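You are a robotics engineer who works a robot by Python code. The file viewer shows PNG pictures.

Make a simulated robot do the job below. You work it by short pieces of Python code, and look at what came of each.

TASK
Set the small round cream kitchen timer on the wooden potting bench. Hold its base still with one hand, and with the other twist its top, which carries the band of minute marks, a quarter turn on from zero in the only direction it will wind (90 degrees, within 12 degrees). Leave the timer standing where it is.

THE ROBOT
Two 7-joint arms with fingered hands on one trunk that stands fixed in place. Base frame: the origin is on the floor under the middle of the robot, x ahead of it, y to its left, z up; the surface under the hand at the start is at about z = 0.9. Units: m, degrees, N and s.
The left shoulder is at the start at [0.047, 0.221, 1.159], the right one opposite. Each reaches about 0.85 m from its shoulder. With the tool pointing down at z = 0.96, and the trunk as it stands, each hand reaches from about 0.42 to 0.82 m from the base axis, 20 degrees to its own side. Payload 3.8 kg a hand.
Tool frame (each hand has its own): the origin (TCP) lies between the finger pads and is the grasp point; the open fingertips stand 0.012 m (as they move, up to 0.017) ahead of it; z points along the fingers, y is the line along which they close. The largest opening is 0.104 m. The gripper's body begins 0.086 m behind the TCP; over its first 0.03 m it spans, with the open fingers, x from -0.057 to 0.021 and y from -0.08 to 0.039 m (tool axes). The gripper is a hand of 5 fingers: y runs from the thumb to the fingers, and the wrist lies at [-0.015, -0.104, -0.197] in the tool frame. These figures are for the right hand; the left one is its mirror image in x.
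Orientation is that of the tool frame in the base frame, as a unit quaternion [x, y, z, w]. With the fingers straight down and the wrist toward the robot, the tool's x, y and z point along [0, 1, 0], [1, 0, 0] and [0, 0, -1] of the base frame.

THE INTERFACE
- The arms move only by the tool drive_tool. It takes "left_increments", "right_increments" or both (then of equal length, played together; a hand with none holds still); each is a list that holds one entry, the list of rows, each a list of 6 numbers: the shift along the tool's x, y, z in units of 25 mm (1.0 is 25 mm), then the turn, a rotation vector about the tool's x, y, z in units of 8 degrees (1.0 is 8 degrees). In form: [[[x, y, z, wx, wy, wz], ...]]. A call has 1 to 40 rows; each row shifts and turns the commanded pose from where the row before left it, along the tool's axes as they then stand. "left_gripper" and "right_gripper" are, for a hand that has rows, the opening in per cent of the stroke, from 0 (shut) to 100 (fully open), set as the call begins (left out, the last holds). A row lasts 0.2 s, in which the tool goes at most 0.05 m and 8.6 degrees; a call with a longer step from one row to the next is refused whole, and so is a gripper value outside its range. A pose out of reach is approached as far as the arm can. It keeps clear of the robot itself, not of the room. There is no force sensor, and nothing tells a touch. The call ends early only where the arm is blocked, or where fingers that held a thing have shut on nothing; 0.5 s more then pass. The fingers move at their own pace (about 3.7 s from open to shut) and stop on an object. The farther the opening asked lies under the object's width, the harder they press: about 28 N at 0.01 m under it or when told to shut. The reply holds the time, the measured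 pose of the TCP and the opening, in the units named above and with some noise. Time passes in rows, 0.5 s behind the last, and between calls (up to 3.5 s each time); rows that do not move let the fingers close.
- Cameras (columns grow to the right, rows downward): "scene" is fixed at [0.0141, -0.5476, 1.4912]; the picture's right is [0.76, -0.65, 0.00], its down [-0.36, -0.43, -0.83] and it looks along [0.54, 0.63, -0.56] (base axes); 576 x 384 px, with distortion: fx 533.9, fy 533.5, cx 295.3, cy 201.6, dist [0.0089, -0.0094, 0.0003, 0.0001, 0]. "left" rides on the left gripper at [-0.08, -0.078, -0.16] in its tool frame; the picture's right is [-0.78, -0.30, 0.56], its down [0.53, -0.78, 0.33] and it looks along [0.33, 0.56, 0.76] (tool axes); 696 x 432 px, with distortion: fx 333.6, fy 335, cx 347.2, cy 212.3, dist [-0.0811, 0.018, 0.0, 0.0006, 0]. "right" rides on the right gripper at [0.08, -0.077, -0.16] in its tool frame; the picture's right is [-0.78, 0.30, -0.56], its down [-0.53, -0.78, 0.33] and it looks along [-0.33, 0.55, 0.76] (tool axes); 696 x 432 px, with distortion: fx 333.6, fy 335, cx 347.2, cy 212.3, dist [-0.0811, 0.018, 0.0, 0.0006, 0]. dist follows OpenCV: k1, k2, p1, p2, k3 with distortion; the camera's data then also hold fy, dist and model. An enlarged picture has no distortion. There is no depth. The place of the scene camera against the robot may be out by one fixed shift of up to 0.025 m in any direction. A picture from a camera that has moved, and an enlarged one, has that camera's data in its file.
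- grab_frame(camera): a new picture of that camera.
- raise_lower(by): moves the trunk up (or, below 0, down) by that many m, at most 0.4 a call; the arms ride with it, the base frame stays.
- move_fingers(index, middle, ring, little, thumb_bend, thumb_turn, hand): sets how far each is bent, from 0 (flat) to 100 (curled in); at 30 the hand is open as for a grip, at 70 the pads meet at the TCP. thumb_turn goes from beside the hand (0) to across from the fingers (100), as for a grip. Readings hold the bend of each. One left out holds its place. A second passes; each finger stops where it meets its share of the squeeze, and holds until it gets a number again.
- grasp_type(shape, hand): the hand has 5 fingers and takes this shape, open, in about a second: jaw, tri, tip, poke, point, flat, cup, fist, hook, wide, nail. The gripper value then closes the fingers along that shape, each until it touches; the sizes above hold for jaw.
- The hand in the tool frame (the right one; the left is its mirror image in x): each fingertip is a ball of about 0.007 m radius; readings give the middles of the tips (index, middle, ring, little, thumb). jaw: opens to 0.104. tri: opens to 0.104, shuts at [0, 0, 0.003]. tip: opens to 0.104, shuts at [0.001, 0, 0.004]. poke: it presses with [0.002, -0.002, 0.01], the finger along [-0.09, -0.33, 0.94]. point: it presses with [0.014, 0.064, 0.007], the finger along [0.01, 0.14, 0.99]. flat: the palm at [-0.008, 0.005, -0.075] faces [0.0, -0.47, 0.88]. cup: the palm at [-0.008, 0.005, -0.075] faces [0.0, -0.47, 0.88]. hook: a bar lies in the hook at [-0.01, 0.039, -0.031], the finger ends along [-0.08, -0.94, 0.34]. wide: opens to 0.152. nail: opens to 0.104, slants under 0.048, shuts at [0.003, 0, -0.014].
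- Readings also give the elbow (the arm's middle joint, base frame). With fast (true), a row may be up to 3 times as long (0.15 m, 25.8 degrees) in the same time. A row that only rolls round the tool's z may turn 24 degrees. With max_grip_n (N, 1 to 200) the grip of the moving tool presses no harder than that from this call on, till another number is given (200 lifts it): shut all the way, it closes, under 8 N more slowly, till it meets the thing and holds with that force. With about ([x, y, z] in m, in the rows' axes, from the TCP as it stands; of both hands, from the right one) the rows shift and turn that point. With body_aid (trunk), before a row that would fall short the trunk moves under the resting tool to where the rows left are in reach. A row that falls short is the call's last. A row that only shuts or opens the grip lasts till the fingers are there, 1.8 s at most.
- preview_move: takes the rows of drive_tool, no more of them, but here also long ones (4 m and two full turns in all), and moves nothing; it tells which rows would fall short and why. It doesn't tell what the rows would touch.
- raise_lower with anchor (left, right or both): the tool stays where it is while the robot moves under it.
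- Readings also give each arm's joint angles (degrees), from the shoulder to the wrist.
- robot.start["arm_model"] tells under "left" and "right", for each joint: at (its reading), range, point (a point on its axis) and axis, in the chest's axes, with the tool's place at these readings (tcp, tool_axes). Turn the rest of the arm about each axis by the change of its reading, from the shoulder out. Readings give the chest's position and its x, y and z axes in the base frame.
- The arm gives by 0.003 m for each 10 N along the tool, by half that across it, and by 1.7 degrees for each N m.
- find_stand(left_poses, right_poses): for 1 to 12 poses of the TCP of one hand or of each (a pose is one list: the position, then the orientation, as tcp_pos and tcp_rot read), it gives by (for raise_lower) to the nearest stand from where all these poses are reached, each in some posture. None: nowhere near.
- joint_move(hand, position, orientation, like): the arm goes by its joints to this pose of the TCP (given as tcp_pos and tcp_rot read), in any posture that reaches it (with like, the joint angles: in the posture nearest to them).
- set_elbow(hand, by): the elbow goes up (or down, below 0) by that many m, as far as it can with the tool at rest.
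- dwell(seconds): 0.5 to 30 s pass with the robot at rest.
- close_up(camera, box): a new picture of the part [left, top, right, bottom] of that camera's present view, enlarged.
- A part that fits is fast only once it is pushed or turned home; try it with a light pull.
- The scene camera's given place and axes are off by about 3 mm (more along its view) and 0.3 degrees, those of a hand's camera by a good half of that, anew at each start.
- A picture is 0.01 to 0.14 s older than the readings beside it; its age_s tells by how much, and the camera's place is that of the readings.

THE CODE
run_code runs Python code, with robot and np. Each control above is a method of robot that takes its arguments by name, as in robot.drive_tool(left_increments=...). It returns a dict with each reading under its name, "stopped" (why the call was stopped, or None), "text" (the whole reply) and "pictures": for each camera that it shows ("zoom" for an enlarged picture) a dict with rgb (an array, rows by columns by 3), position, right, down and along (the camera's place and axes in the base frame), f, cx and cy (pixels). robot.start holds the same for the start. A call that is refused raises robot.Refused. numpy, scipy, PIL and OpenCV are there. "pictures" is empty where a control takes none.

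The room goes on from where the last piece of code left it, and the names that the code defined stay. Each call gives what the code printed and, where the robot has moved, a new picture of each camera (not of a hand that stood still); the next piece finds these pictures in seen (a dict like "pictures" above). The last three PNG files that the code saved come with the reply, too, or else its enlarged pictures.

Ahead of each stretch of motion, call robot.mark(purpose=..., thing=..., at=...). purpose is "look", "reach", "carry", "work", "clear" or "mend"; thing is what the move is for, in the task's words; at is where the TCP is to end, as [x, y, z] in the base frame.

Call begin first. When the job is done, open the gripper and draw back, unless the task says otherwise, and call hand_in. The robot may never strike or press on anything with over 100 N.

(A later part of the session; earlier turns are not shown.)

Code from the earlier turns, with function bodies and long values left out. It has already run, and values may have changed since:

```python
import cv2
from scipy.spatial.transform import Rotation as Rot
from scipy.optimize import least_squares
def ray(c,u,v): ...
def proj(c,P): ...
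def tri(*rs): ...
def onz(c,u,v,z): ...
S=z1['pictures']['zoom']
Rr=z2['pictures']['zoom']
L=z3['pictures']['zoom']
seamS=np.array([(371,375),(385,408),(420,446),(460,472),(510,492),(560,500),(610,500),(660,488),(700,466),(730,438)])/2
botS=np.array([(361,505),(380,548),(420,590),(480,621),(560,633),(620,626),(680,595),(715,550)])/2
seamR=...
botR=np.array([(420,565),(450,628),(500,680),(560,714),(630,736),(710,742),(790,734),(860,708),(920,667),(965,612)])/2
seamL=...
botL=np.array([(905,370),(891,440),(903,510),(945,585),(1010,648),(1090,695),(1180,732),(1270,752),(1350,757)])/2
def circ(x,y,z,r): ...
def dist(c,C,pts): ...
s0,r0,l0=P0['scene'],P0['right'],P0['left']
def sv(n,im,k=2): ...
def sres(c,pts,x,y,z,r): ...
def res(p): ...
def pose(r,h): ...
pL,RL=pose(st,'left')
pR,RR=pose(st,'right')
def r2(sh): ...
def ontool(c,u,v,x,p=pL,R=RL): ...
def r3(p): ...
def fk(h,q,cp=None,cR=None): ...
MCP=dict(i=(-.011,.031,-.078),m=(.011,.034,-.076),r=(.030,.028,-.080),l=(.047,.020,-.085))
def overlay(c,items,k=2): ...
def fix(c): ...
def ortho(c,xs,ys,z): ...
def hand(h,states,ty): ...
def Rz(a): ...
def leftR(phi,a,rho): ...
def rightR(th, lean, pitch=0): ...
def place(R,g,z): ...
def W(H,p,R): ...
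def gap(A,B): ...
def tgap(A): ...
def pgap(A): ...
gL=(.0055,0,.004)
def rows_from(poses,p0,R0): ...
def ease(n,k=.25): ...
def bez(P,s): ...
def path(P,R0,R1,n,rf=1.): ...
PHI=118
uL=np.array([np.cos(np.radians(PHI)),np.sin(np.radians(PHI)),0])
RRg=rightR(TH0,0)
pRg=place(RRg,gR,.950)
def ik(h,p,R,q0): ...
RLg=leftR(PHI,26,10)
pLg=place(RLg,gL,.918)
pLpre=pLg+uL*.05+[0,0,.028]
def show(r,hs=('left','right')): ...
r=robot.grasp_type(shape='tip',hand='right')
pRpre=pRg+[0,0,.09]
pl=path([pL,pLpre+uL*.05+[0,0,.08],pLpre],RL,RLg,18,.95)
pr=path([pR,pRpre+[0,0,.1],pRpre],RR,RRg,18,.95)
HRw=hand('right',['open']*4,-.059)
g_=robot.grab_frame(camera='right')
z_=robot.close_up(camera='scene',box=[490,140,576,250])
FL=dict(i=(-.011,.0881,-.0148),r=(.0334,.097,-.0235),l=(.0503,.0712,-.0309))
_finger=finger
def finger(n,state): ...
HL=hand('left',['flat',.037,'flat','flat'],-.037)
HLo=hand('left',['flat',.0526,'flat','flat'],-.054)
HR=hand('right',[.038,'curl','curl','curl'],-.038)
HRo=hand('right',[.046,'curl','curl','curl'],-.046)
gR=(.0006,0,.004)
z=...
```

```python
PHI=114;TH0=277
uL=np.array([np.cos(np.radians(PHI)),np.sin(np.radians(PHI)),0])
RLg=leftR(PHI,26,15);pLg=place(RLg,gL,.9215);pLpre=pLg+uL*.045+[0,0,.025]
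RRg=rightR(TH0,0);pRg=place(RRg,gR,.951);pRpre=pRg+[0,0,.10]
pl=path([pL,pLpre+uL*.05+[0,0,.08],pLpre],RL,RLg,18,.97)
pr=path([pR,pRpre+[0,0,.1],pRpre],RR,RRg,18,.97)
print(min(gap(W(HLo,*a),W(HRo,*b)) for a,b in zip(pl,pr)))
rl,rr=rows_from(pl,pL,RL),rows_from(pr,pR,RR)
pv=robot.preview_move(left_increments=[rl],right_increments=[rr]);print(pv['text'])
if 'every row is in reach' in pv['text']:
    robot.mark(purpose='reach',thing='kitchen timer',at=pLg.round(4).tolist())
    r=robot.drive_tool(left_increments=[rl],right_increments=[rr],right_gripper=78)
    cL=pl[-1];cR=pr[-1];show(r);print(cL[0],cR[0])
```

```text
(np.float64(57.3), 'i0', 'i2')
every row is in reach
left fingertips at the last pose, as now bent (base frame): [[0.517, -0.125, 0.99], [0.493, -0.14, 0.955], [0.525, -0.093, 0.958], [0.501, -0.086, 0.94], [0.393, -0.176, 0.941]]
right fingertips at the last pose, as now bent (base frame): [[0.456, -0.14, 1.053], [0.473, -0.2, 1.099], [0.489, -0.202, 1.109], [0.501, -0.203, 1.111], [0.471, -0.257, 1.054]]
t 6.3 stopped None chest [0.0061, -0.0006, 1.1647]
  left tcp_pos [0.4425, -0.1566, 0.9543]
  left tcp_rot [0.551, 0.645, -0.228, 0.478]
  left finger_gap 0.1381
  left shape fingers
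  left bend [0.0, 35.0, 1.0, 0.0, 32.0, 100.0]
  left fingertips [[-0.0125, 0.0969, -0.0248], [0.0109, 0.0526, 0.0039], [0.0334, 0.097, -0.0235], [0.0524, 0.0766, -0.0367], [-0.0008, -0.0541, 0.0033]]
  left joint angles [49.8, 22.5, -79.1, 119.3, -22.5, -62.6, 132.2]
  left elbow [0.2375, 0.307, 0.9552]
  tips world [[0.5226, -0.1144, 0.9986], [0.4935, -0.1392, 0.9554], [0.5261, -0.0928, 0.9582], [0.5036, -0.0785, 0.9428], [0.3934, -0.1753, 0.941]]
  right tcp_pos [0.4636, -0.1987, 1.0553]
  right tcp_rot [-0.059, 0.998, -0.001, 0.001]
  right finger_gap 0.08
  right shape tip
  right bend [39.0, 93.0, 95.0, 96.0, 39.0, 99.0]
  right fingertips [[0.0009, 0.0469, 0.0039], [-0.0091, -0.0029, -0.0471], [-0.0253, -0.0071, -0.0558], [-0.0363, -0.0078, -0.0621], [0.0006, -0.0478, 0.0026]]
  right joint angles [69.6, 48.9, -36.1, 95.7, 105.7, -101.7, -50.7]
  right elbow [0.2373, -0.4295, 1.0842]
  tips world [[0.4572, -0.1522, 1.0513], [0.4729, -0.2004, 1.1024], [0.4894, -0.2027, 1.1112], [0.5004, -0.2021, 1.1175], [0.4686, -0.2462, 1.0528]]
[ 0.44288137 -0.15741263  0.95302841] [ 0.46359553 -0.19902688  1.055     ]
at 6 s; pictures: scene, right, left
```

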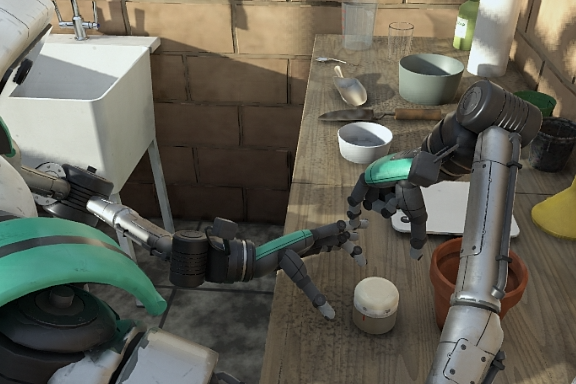

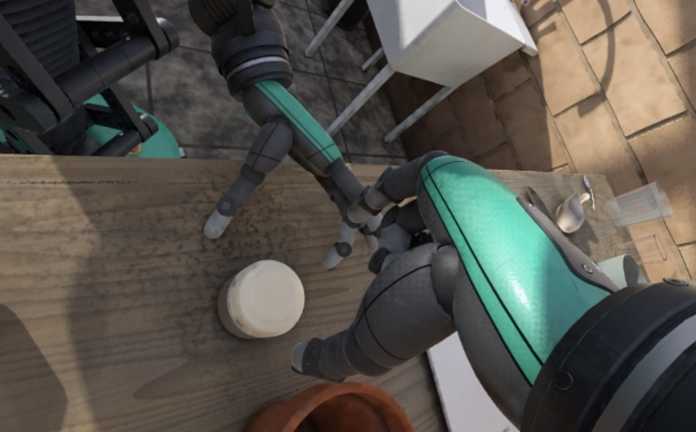

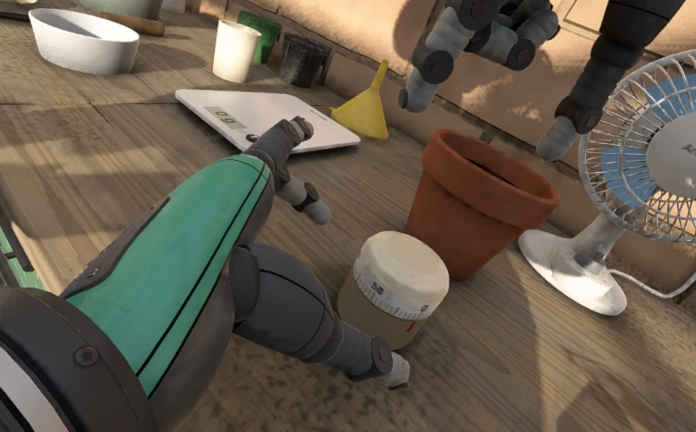

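```python
P1=dict(seen)
L1=robot.close_up(camera='left',box=[320,220,470,400])['pictures']['zoom']
R1=robot.close_up(camera='right',box=[195,205,355,350])['pictures']['zoom']
def ov(c,C=C,rings=((.9057,.031),(.9374,.0313),(.955,.0313))):
    im=cv2.resize(c['rgb'],None,fx=2,fy=2,interpolation=cv2.INTER_CUBIC)
    for z,r_ in rings:
        for q in proj(c,circ(C[0],C[1],z,r_))[::16]: cv2.circle(im,tuple(int(round(v)) for v in q*2),1,(255,0,0),-1)
    for h in('left','right'):
        p,R=pose(r,h)
        for q in proj(c,p+np.array(r[h+'_fingertips'])@R.T): cv2.circle(im,tuple(int(round(v)) for v in q*2),3,(0,255,255),-1)
    return im
sv('a',ov(L1),1);sv('b',ov(R1),1)
```

```text
at 6 s; pictures: a.png, b.png
```

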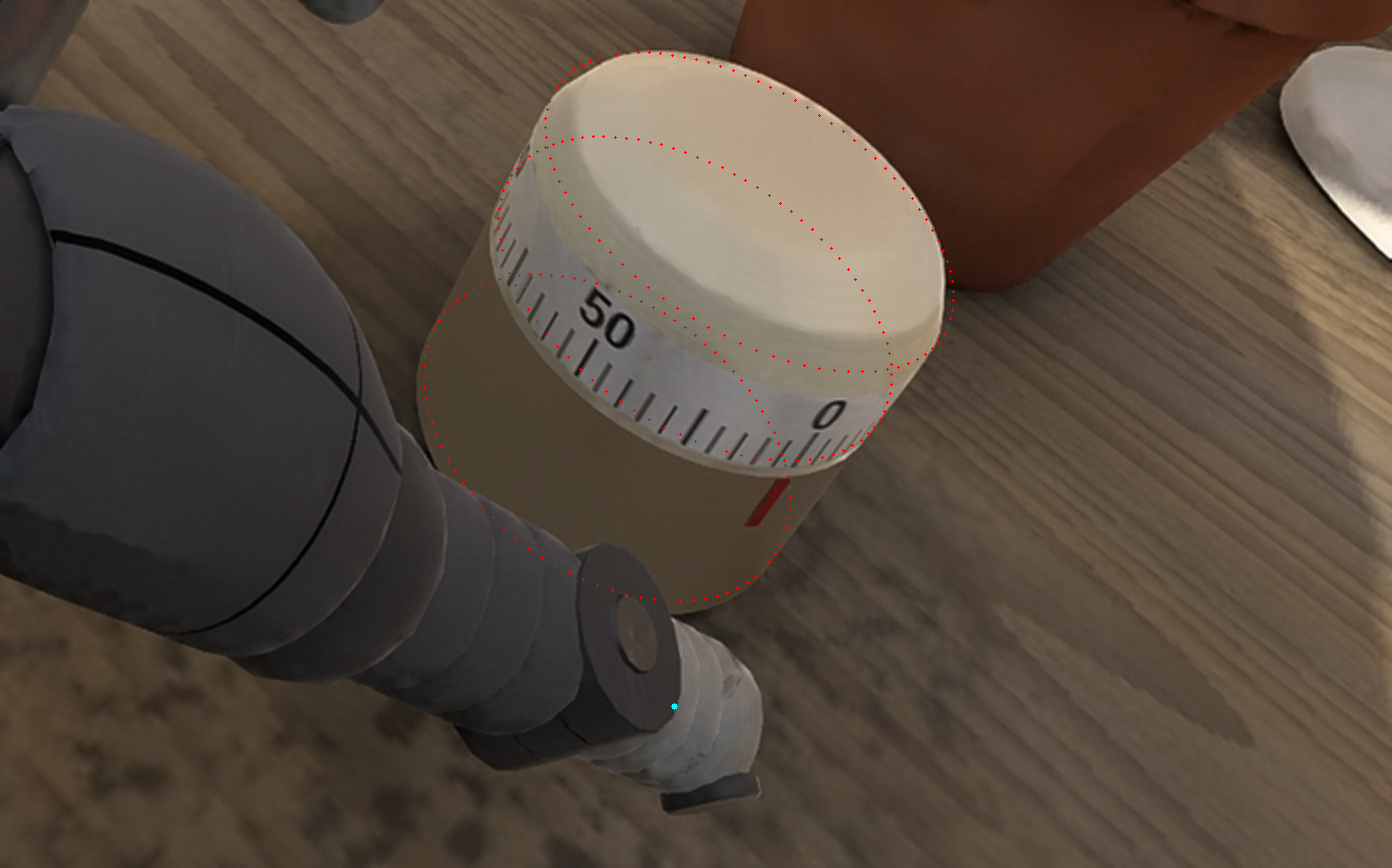

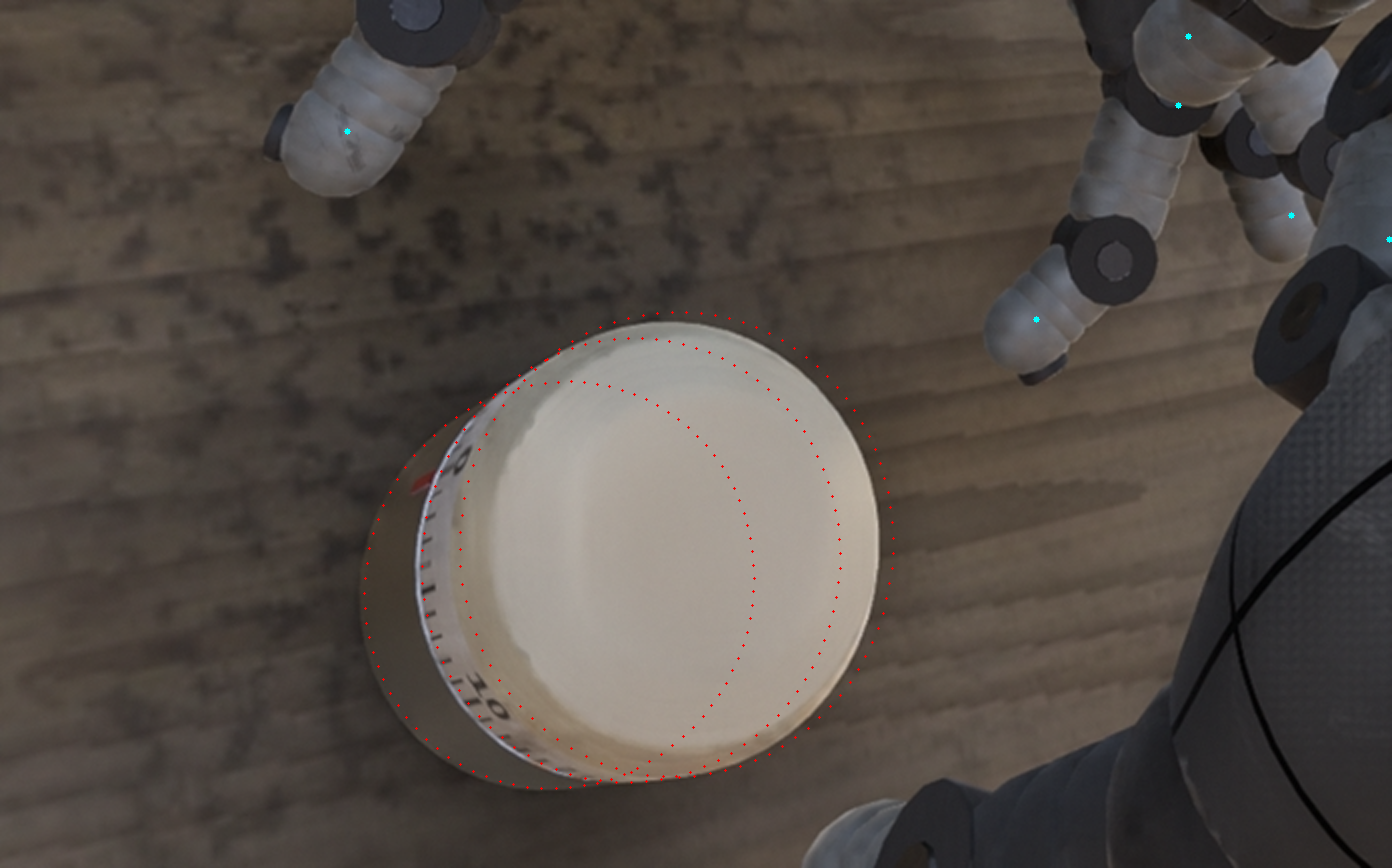

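```python
seamL1=np.array([(490,240),(497,285),(525,333),(570,385),(620,425),(680,458),(740,475),(790,477),(835,465)])/2
botL1=np.array([(417,385),(421,425),(436,465),(675,613),(715,606),(750,586)])/2
seamR1=np.array([(472,420),(440,470),(421,525),(416,580),(425,640),(452,695),(495,742),(550,772)])/2
botR1=np.array([(420,445),(380,505),(361,580),(370,660),(405,727),(460,772),(540,790)])/2
def adj(c,e):
    c=dict(c);M=np.stack([c['right'],c['down'],c['along']],1);c['position']=c['position']+M@e[:3];M=M@Rot.from_rotvec(e[3:6]).as_matrix();c['right'],c['down'],c['along']=M.T;return c
pl_,Rl_=pose(r,'left');tl=pl_+np.array(r['left_fingertips'])@Rl_.T
pr_,Rr_=pose(r,'right');tr=pr_+np.array(r['right_fingertips'])@Rr_.T
def res(p):
    x,y,zs,zb,r_,rb=p[:6];eS,eL,eR=p[6:12],p[12:18],p[18:24];az,zr1,zr2,z0=p[24:28];o=[]
    for c,e,a,b in((S,eS,seamS,botS),(Rr,eR,seamR,botR),(L,eL,seamL,botL),(R1,eR,seamR1,botR1),(L1,eL,seamL1,botL1)):
        c=adj(c,e);o+=[sres(c,a,x,y,zs,r_),sres(c,b,x,y,zb,rb)]
    Pm=np.array([[x+r_*np.cos(az),y+r_*np.sin(az),zz] for zz in(zr1,zr2,z0)])
    for c,e,u in((S,eS,[(456,475),(452,518),(461,416)]),(Rr,eR,[(598,646),(600,675),(597,605)]),(L1,eL,[(781,480),(753,525),(829,415)])):
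        c=adj(c,e);o.append(((proj(c,Pm)-np.array(u)/2)/c['f']*np.linalg.norm(Pm[0]-c['position'])*1000).ravel())
    c=adj(R1,eR);o.append(((proj(c,tl[[4,1]])-np.array([(340,140),(1028,330)])/2)/c['f']*280*.4).ravel())
    o+=[eS[:3]/.012*.3,eS[3:]/.005*.3,eL[:3]/.002*.3,eL[3:]/.003*.3,eR[:3]/.002*.3,eR[3:]/.003*.3]
    return np.concatenate(o)
f2=least_squares(res,[.463,-.199,.935,.903,.031,.031]+[0]*18+[3.33,.934,.924,.947],x_scale=.001)
np.set_printoptions(suppress=True,linewidth=150)
print(f2.x.round(4),np.abs(f2.fun).max(),np.degrees(f2.x[24]))
eS,eL,eR=f2.x[6:12],f2.x[12:18],f2.x[18:24]
for xs,ys in [(np.arange(.36,.42,.001),np.arange(-.27,-.21,.001)),(np.arange(.40,.47,.001),np.arange(-.31,-.26,.001)),(np.arange(.52,.58,.001),np.arange(-.21,-.16,.001))]:
    zs=np.arange(.89,.915,.0005)
    for a,b,n in((adj(P1['left'],eL),adj(P1['right'],eR),'l1r1'),(adj(P1['left'],eL),adj(r0,eR),'l1r0'),(adj(P1['right'],eR),adj(r0,eR),'r1r0')):
        sc=[(ortho(a,xs,ys,z)*ortho(b,xs,ys,z)).mean() for z in zs];print(n,zs[np.argmax(sc)].round(4),np.round(max(sc),2),end=' | ')
    print()
x=f2.x
sv('a',ov(adj(L1,eL),x[:2],((x[3],x[5]),(x[2],x[4]),(x[2]+.017,x[4]),(x[2]+.024,x[4]-.004))),1)
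```

```text
[ 0.4639 -0.199   0.9345  0.9031  0.0312  0.031   0.0018  0.0029  0.011   0.      0.0001 -0.0032  0.0004 -0.0011  0.0012 -0.0014 -0.0015  0.0015
  0.0009 -0.0007 -0.0015  0.0003  0.0009 -0.0042  3.351   0.9336  0.9239  0.947 ] 0.47719149028060026 191.99605200662427
l1r1 0.8995 0.1 | l1r0 0.899 0.08 | r1r0 0.9025 0.97 | 
l1r1 0.9005 0.97 | l1r0 0.9005 0.97 | r1r0 0.9025 0.97 | 
l1r1 0.8935 0.03 | l1r0 0.9005 0.28 | r1r0 0.901 0.15 |
at 6 s; pictures: a.png
```

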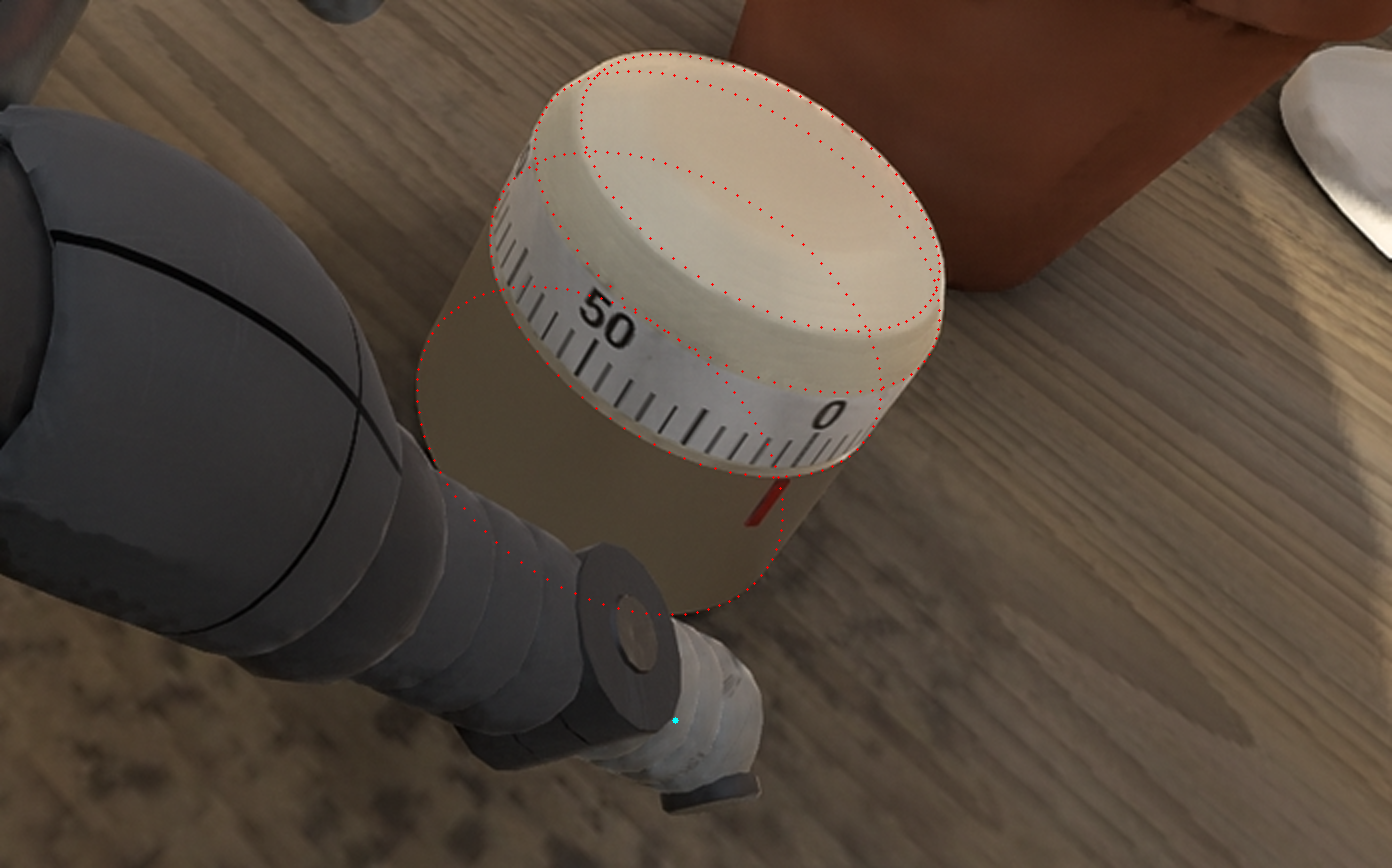

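```python
C=np.array([.4638,-.199]);ZT=.901
gL=(.0052,0,.0037)
RLg=leftR(PHI,26,13.5);pLg=place(RLg,gL,.919)+[.0003,-.0006,0]
pl=path([cL[0],pLg],cL[1],RLg,6)
robot.mark(purpose='reach',thing='kitchen timer base',at=pLg.round(4).tolist())
r=robot.drive_tool(left_increments=[rows_from(pl,*cL)]);cL=pl[-1];show(r,['left']);print(pLg)
L2=robot.close_up(camera='left',box=[270,170,470,400])['pictures']['zoom']
R2=robot.close_up(camera='right',box=[165,205,345,350])['pictures']['zoom']
S2=robot.close_up(camera='scene',box=[320,255,430,350])['pictures']['zoom']
```

```text
t 7.9 stopped None chest [0.0061, -0.0007, 1.1643]
  left tcp_pos [0.461, -0.1999, 0.926]
  left tcp_rot [0.544, 0.65, -0.236, 0.476]
  left finger_gap 0.1372
  left shape fingers
  left bend [0.0, 35.0, 1.0, 0.0, 33.0, 100.0]
  left fingertips [[-0.0123, 0.0955, -0.0248], [0.0109, 0.0526, 0.0039], [0.0334, 0.097, -0.0235], [0.0524, 0.0766, -0.0367], [-0.001, -0.0529, 0.0032]]
  left joint angles [49.5, 14.1, -80.1, 107.2, -24.8, -59.5, 135.4]
  left elbow [0.2426, 0.2619, 0.9456]
  tips world [[0.5404, -0.157, 0.9677], [0.5119, -0.1822, 0.9259], [0.5443, -0.1356, 0.9275], [0.5214, -0.1216, 0.9123], [0.4129, -0.2187, 0.9143]]
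[ 0.46253997 -0.19908063  0.92516657]
at 8 s; pictures: scene, left, 023_zoom.png, 024_zoom.png, 025_zoom.png
```

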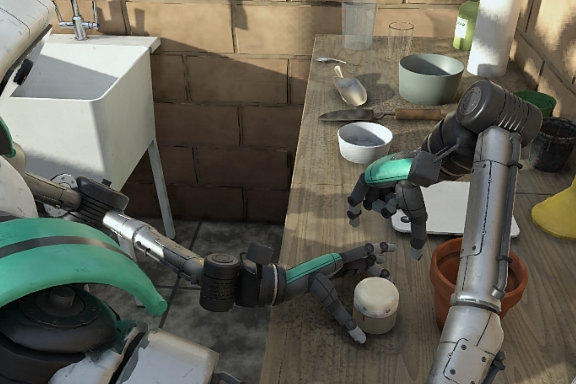

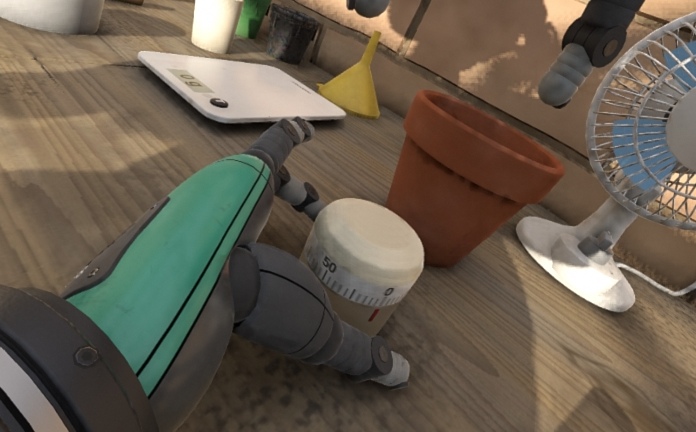

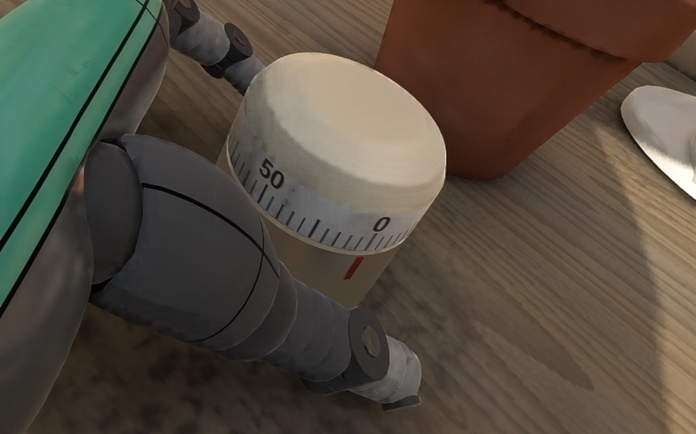

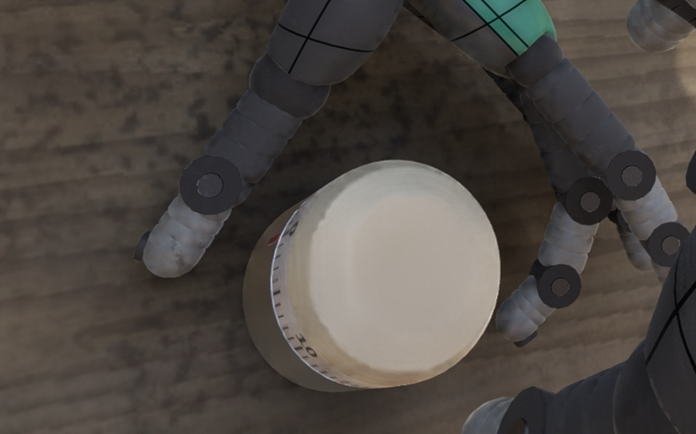

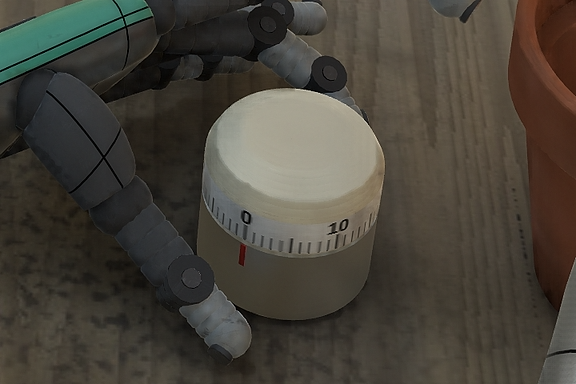

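```python
r=robot.move_fingers(middle=55,thumb_bend=55,hand='left');show(r,['left'])
L2=robot.close_up(camera='left',box=[270,170,470,400])['pictures']['zoom']
R2=robot.close_up(camera='right',box=[165,205,345,350])['pictures']['zoom']
S2=robot.close_up(camera='scene',box=[320,255,430,350])['pictures']['zoom']
RG=((.9031,.031),(.9345,.0312),(.9515,.0312))
sv('a',ov(adj(L2,eL),C,RG),1);sv('b',ov(adj(R2,eR),C,RG),1);sv('c',ov(adj(S2,eS),C,RG),1)
```

```text
t 9.2 stopped None chest [0.0062, -0.0006, 1.1644]
  left tcp_pos [0.4628, -0.1995, 0.9256]
  left tcp_rot [0.543, 0.65, -0.236, 0.476]
  left finger_gap 0.1355
  left shape fingers
  left bend [0.0, 61.0, 1.0, 0.0, 7.0, 100.0]
  left fingertips [[-0.0123, 0.0955, -0.0248], [0.011, 0.0198, 0.0024], [0.0334, 0.097, -0.0235], [0.0524, 0.0766, -0.0367], [-0.0069, -0.0525, 0.0004]]
  left joint angles [49.6, 14.1, -80.0, 107.2, -24.8, -59.5, 135.3]
  left elbow [0.2433, 0.2648, 0.9468]
  tips world [[0.5422, -0.1565, 0.9672], [0.4826, -0.1903, 0.9191], [0.546, -0.1351, 0.927], [0.5231, -0.1212, 0.9118], [0.4138, -0.2188, 0.9204]]
at 9 s; pictures: scene, a.png, b.png, c.png
```

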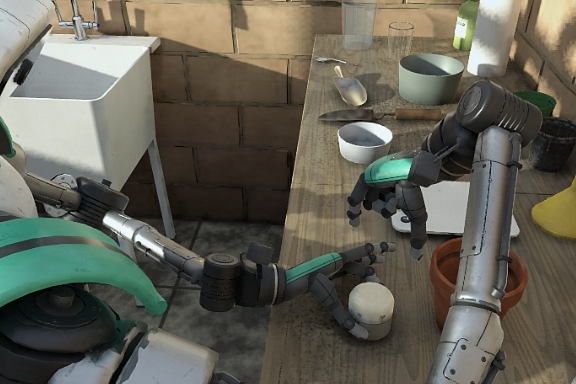

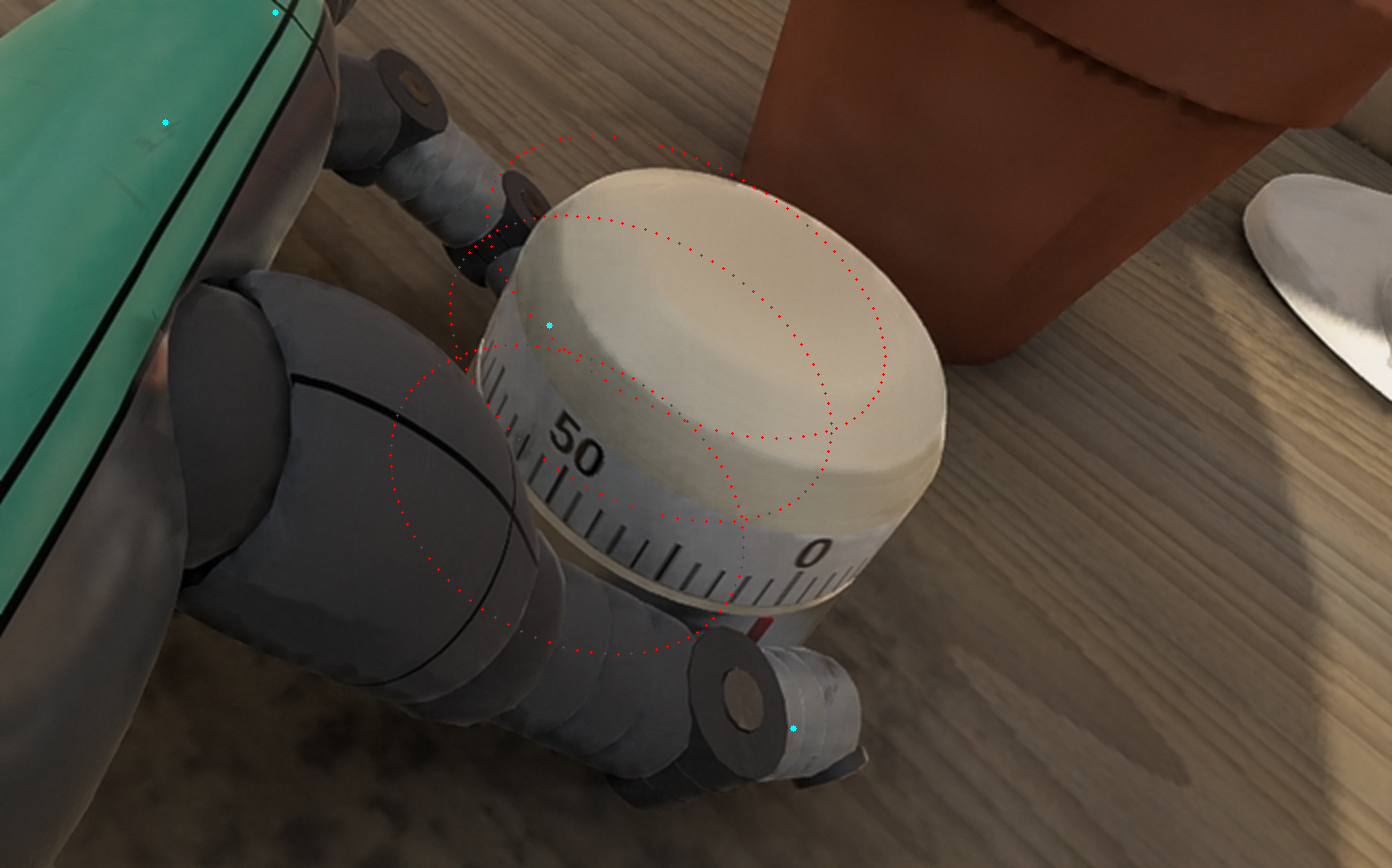

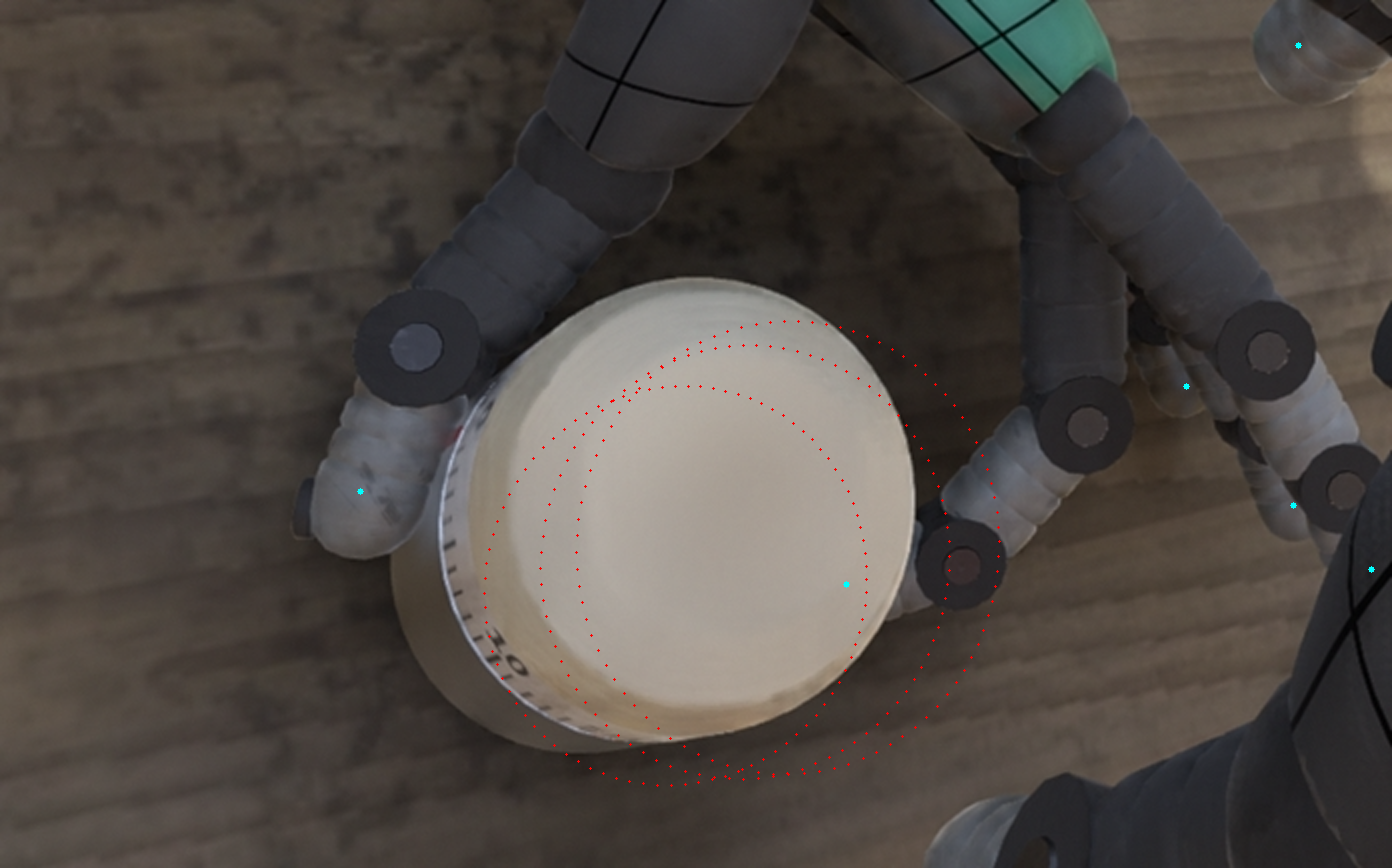

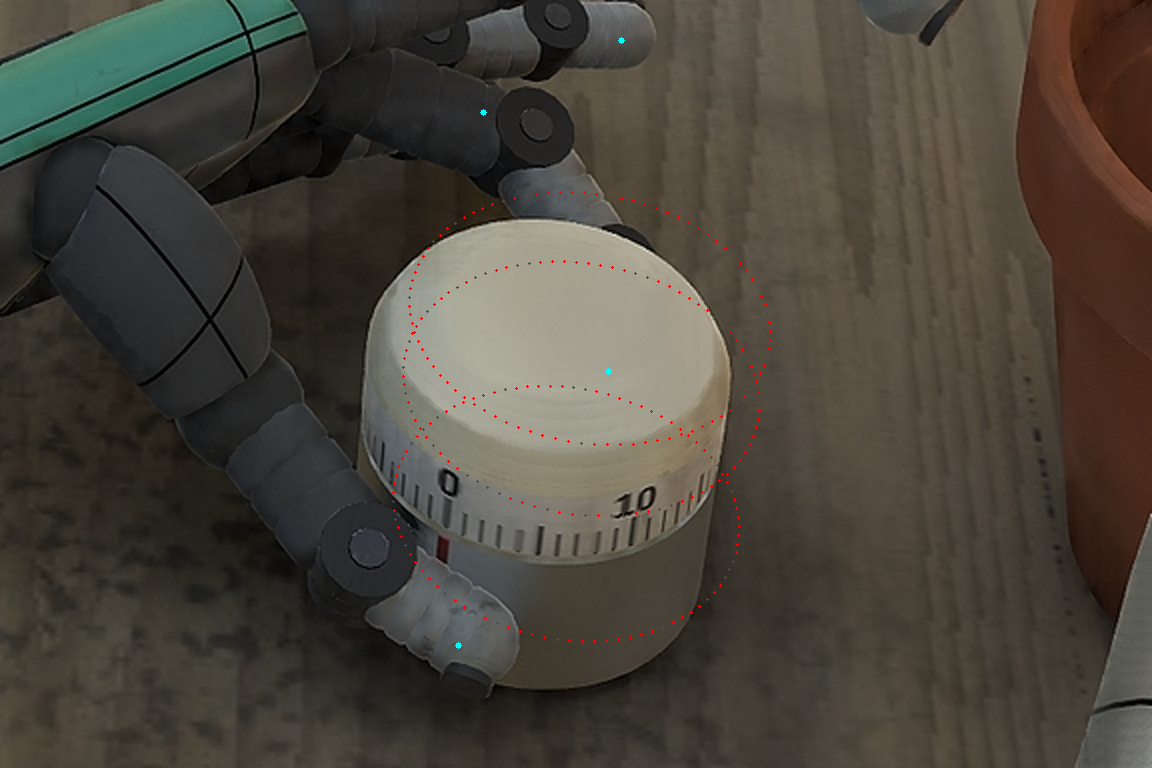

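```python
r=robot.dwell(seconds=.5);show(r,['left']);print(r['text'][:300])
def look():
    global L2,R2,S2
    L2=robot.close_up(camera='left',box=[270,170,470,400])['pictures']['zoom']
    R2=robot.close_up(camera='right',box=[165,205,345,350])['pictures']['zoom']
    S2=robot.close_up(camera='scene',box=[320,255,430,350])['pictures']['zoom']
look()
sR=np.array([(458,440),(443,490),(441,550),(455,615),(490,675),(545,720)])/2;bR=np.array([(391,580),(410,655),(455,713),(520,745),(580,752)])/2
sL=np.array([(530,497),(570,543),(630,583),(700,608),(760,615),(820,603)])/2
sS=np.array([(368,455),(395,500),(445,537),(510,560),(570,564),(640,548),(695,517)])/2;bS=np.array([(530,688),(590,684),(650,659),(690,620)])/2
def res(p):
    x,y,dz=p
    return np.r_[sres(adj(R2,eR),sR,x,y,.9345+dz,.0312),sres(adj(R2,eR),bR,x,y,.9031+dz,.031),sres(adj(L2,eL),sL,x,y,.9345+dz,.0312),sres(adj(S2,eS),sS,x,y,.9345+dz,.0312),sres(adj(S2,eS),bS,x,y,.9031+dz,.031)]
f3=least_squares(res,[.45,-.2,0],x_scale=.001);print(f3.x,np.abs(f3.fun).max())
C2=f3.x[:2]
sv('a',ov(adj(L2,eL),C2,RG),1);sv('b',ov(adj(R2,eR),C2,RG),1);sv('c',ov(adj(S2,eS),C2,RG),1)
```

```text
t 9.7 stopped None chest [0.006, -0.0007, 1.1643]
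  left tcp_pos [0.4617, -0.1994, 0.9259]
  left tcp_rot [0.544, 0.65, -0.237, 0.475]
  left finger_gap 0.1372
  left shape fingers
  left bend [0.0, 54.0, 1.0, 0.0, 10.0, 100.0]
  left fingertips [[-0.0123, 0.0955, -0.0248], [0.0111, 0.028, 0.0046], [0.0334, 0.097, -0.0235], [0.0524, 0.0766, -0.0367], [-0.0034, -0.0534, 0.001]]
  left joint angles [49.5, 14.1, -80.1, 107.2, -24.8, -59.5, 135.3]
  left elbow [0.2461, 0.2646, 0.9459]
  tips world [[0.5413, -0.1566, 0.9674], [0.4899, -0.1896, 0.92], [0.5451, -0.1352, 0.9272], [0.5222, -0.1212, 0.912], [0.4121, -0.2177, 0.9173]]
t: 9.7
left_tcp_pos: [0.4617, -0.1994, 0.9259]
left_tcp_rot: [0.544, 0.65, -0.237, 0.475]
left_finger_gap: 0.1372
left_shape: fingers
left_bend: [0.0, 54.0, 1.0, 0.0, 10.0, 100.0]
left_fingertips: [[-0.0123, 0.0955, -0.0248], [0.0111, 0.028, 0.0046], [0.0334, 0.097, -0.0235], [0.0524, 0.0766, -0.036
[ 0.44945573 -0.20176767 -0.00032646] 1.2203138507221185
at 10 s; pictures: scene, a.png, b.png, c.png
```

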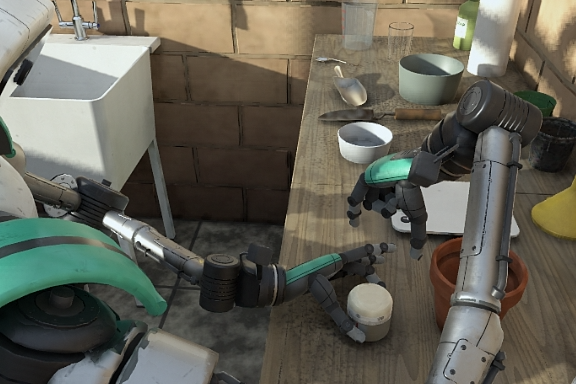

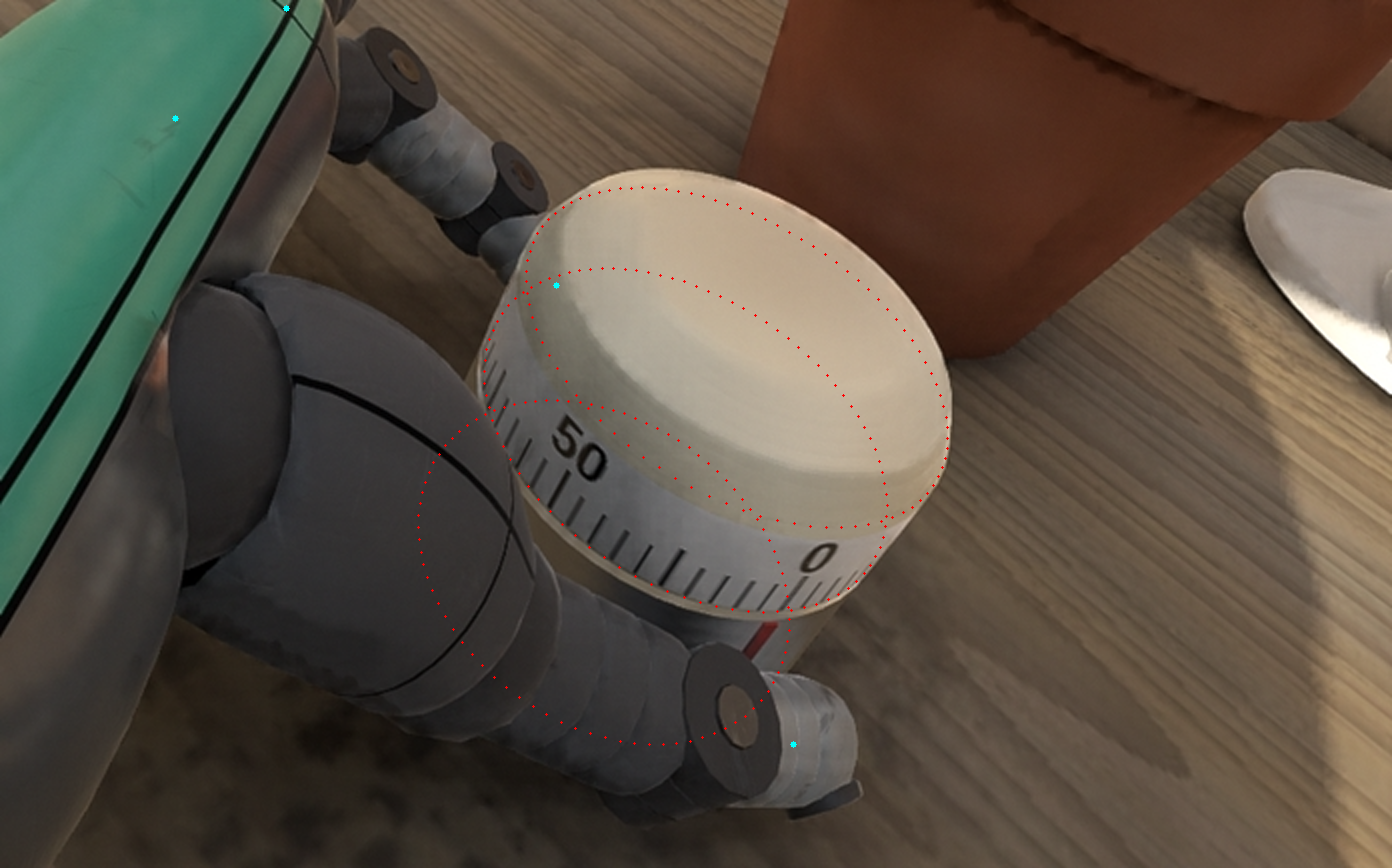

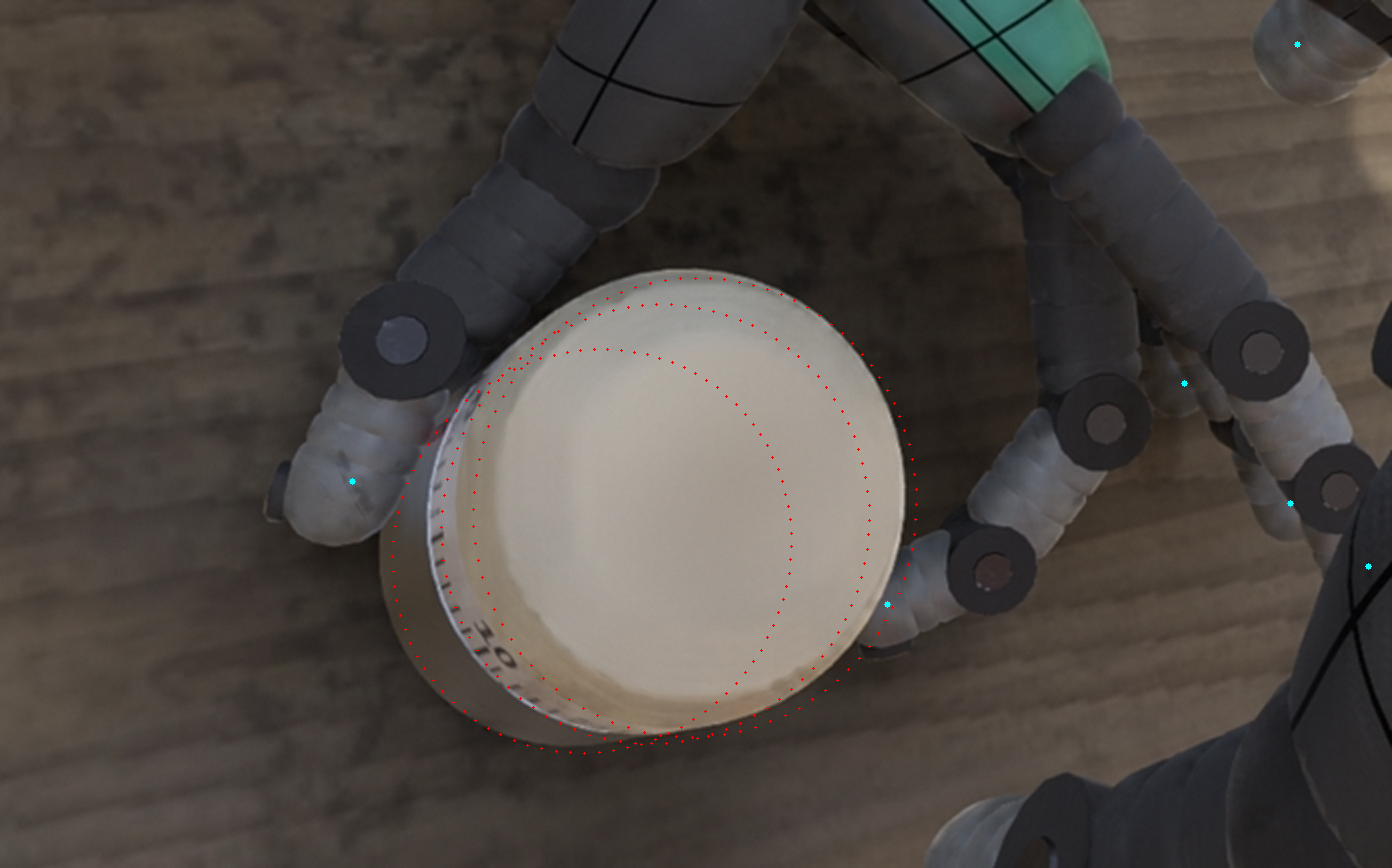

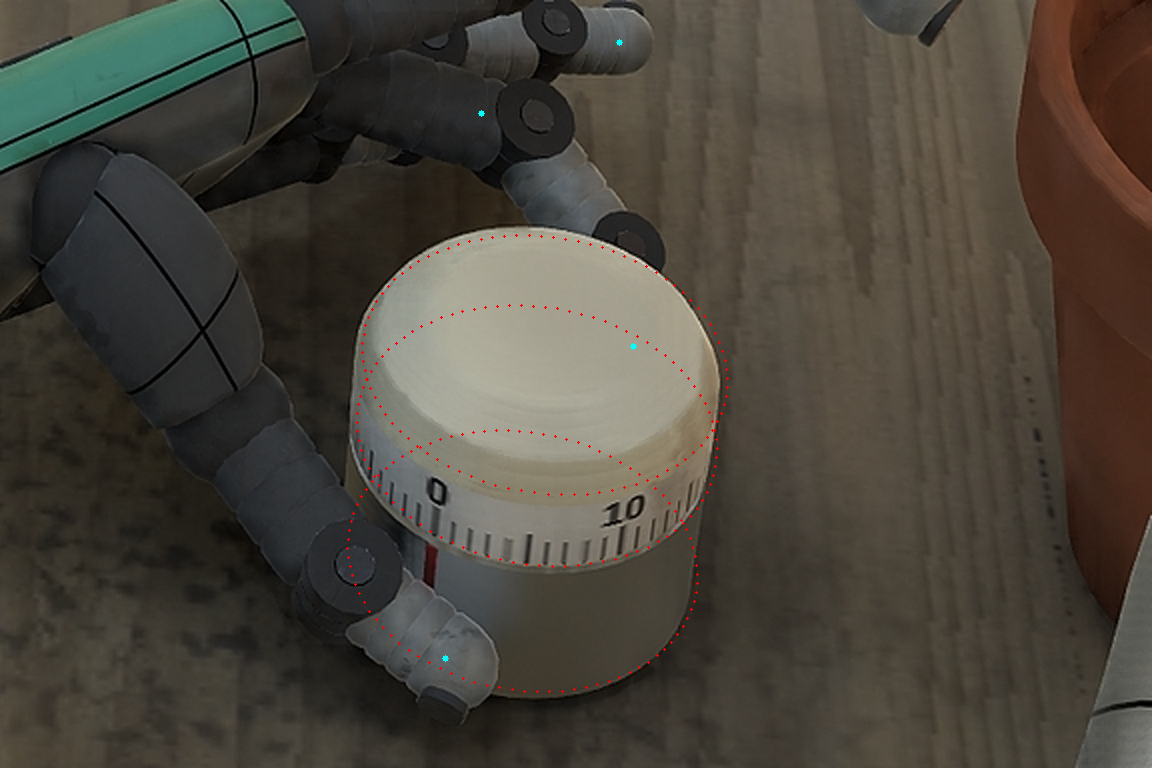

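```python
robot.mark(purpose='mend',thing='kitchen timer base',at=pLg.round(4).tolist())
r=robot.move_fingers(thumb_bend=60,hand='left');show(r,['left'])
r=robot.dwell(seconds=.5);show(r,['left'])
look()
sv('a',ov(adj(L2,eL),C,RG),1);sv('b',ov(adj(R2,eR),C,RG),1);sv('c',ov(adj(S2,eS),C,RG),1)
```

```text
t 11.0 stopped None chest [0.0061, -0.0006, 1.1643]
  left tcp_pos [0.4614, -0.1986, 0.9255]
  left tcp_rot [0.543, 0.651, -0.237, 0.475]
  left finger_gap 0.1244
  left shape fingers
  left bend [0.0, 49.0, 1.0, 0.0, 1.0, 100.0]
  left fingertips [[-0.0123, 0.0955, -0.0248], [0.0107, 0.0326, 0.0048], [0.0334, 0.097, -0.0235], [0.0524, 0.0766, -0.0367], [0.0082, -0.0392, 0.0049]]
  left joint angles [49.5, 14.1, -80.0, 107.2, -24.7, -59.5, 135.3]
  left elbow [0.2461, 0.2646, 0.9459]
  tips world [[0.5409, -0.1556, 0.9669], [0.4939, -0.1877, 0.9208], [0.5446, -0.1342, 0.9266], [0.5216, -0.1203, 0.9115], [0.427, -0.2104, 0.9081]]
t 11.5 stopped None chest [0.0061, -0.0005, 1.1644]
  left tcp_pos [0.4614, -0.1987, 0.9257]
  left tcp_rot [0.544, 0.651, -0.237, 0.474]
  left finger_gap 0.1244
  left shape fingers
  left bend [0.0, 49.0, 1.0, 0.0, 1.0, 100.0]
  left fingertips [[-0.0123, 0.0955, -0.0248], [0.0107, 0.0326, 0.0048], [0.0334, 0.097, -0.0235], [0.0524, 0.0766, -0.0367], [0.0082, -0.0392, 0.0049]]
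  left joint angles [49.6, 14.1, -80.0, 107.2, -24.7, -59.4, 135.3]
  left elbow [0.2423, 0.2652, 0.9492]
  tips world [[0.541, -0.1559, 0.9671], [0.494, -0.1878, 0.921], [0.5448, -0.1345, 0.9269], [0.5218, -0.1205, 0.9118], [0.4269, -0.2104, 0.9083]]
at 11 s; pictures: scene, left, a.png, b.png, c.png
```

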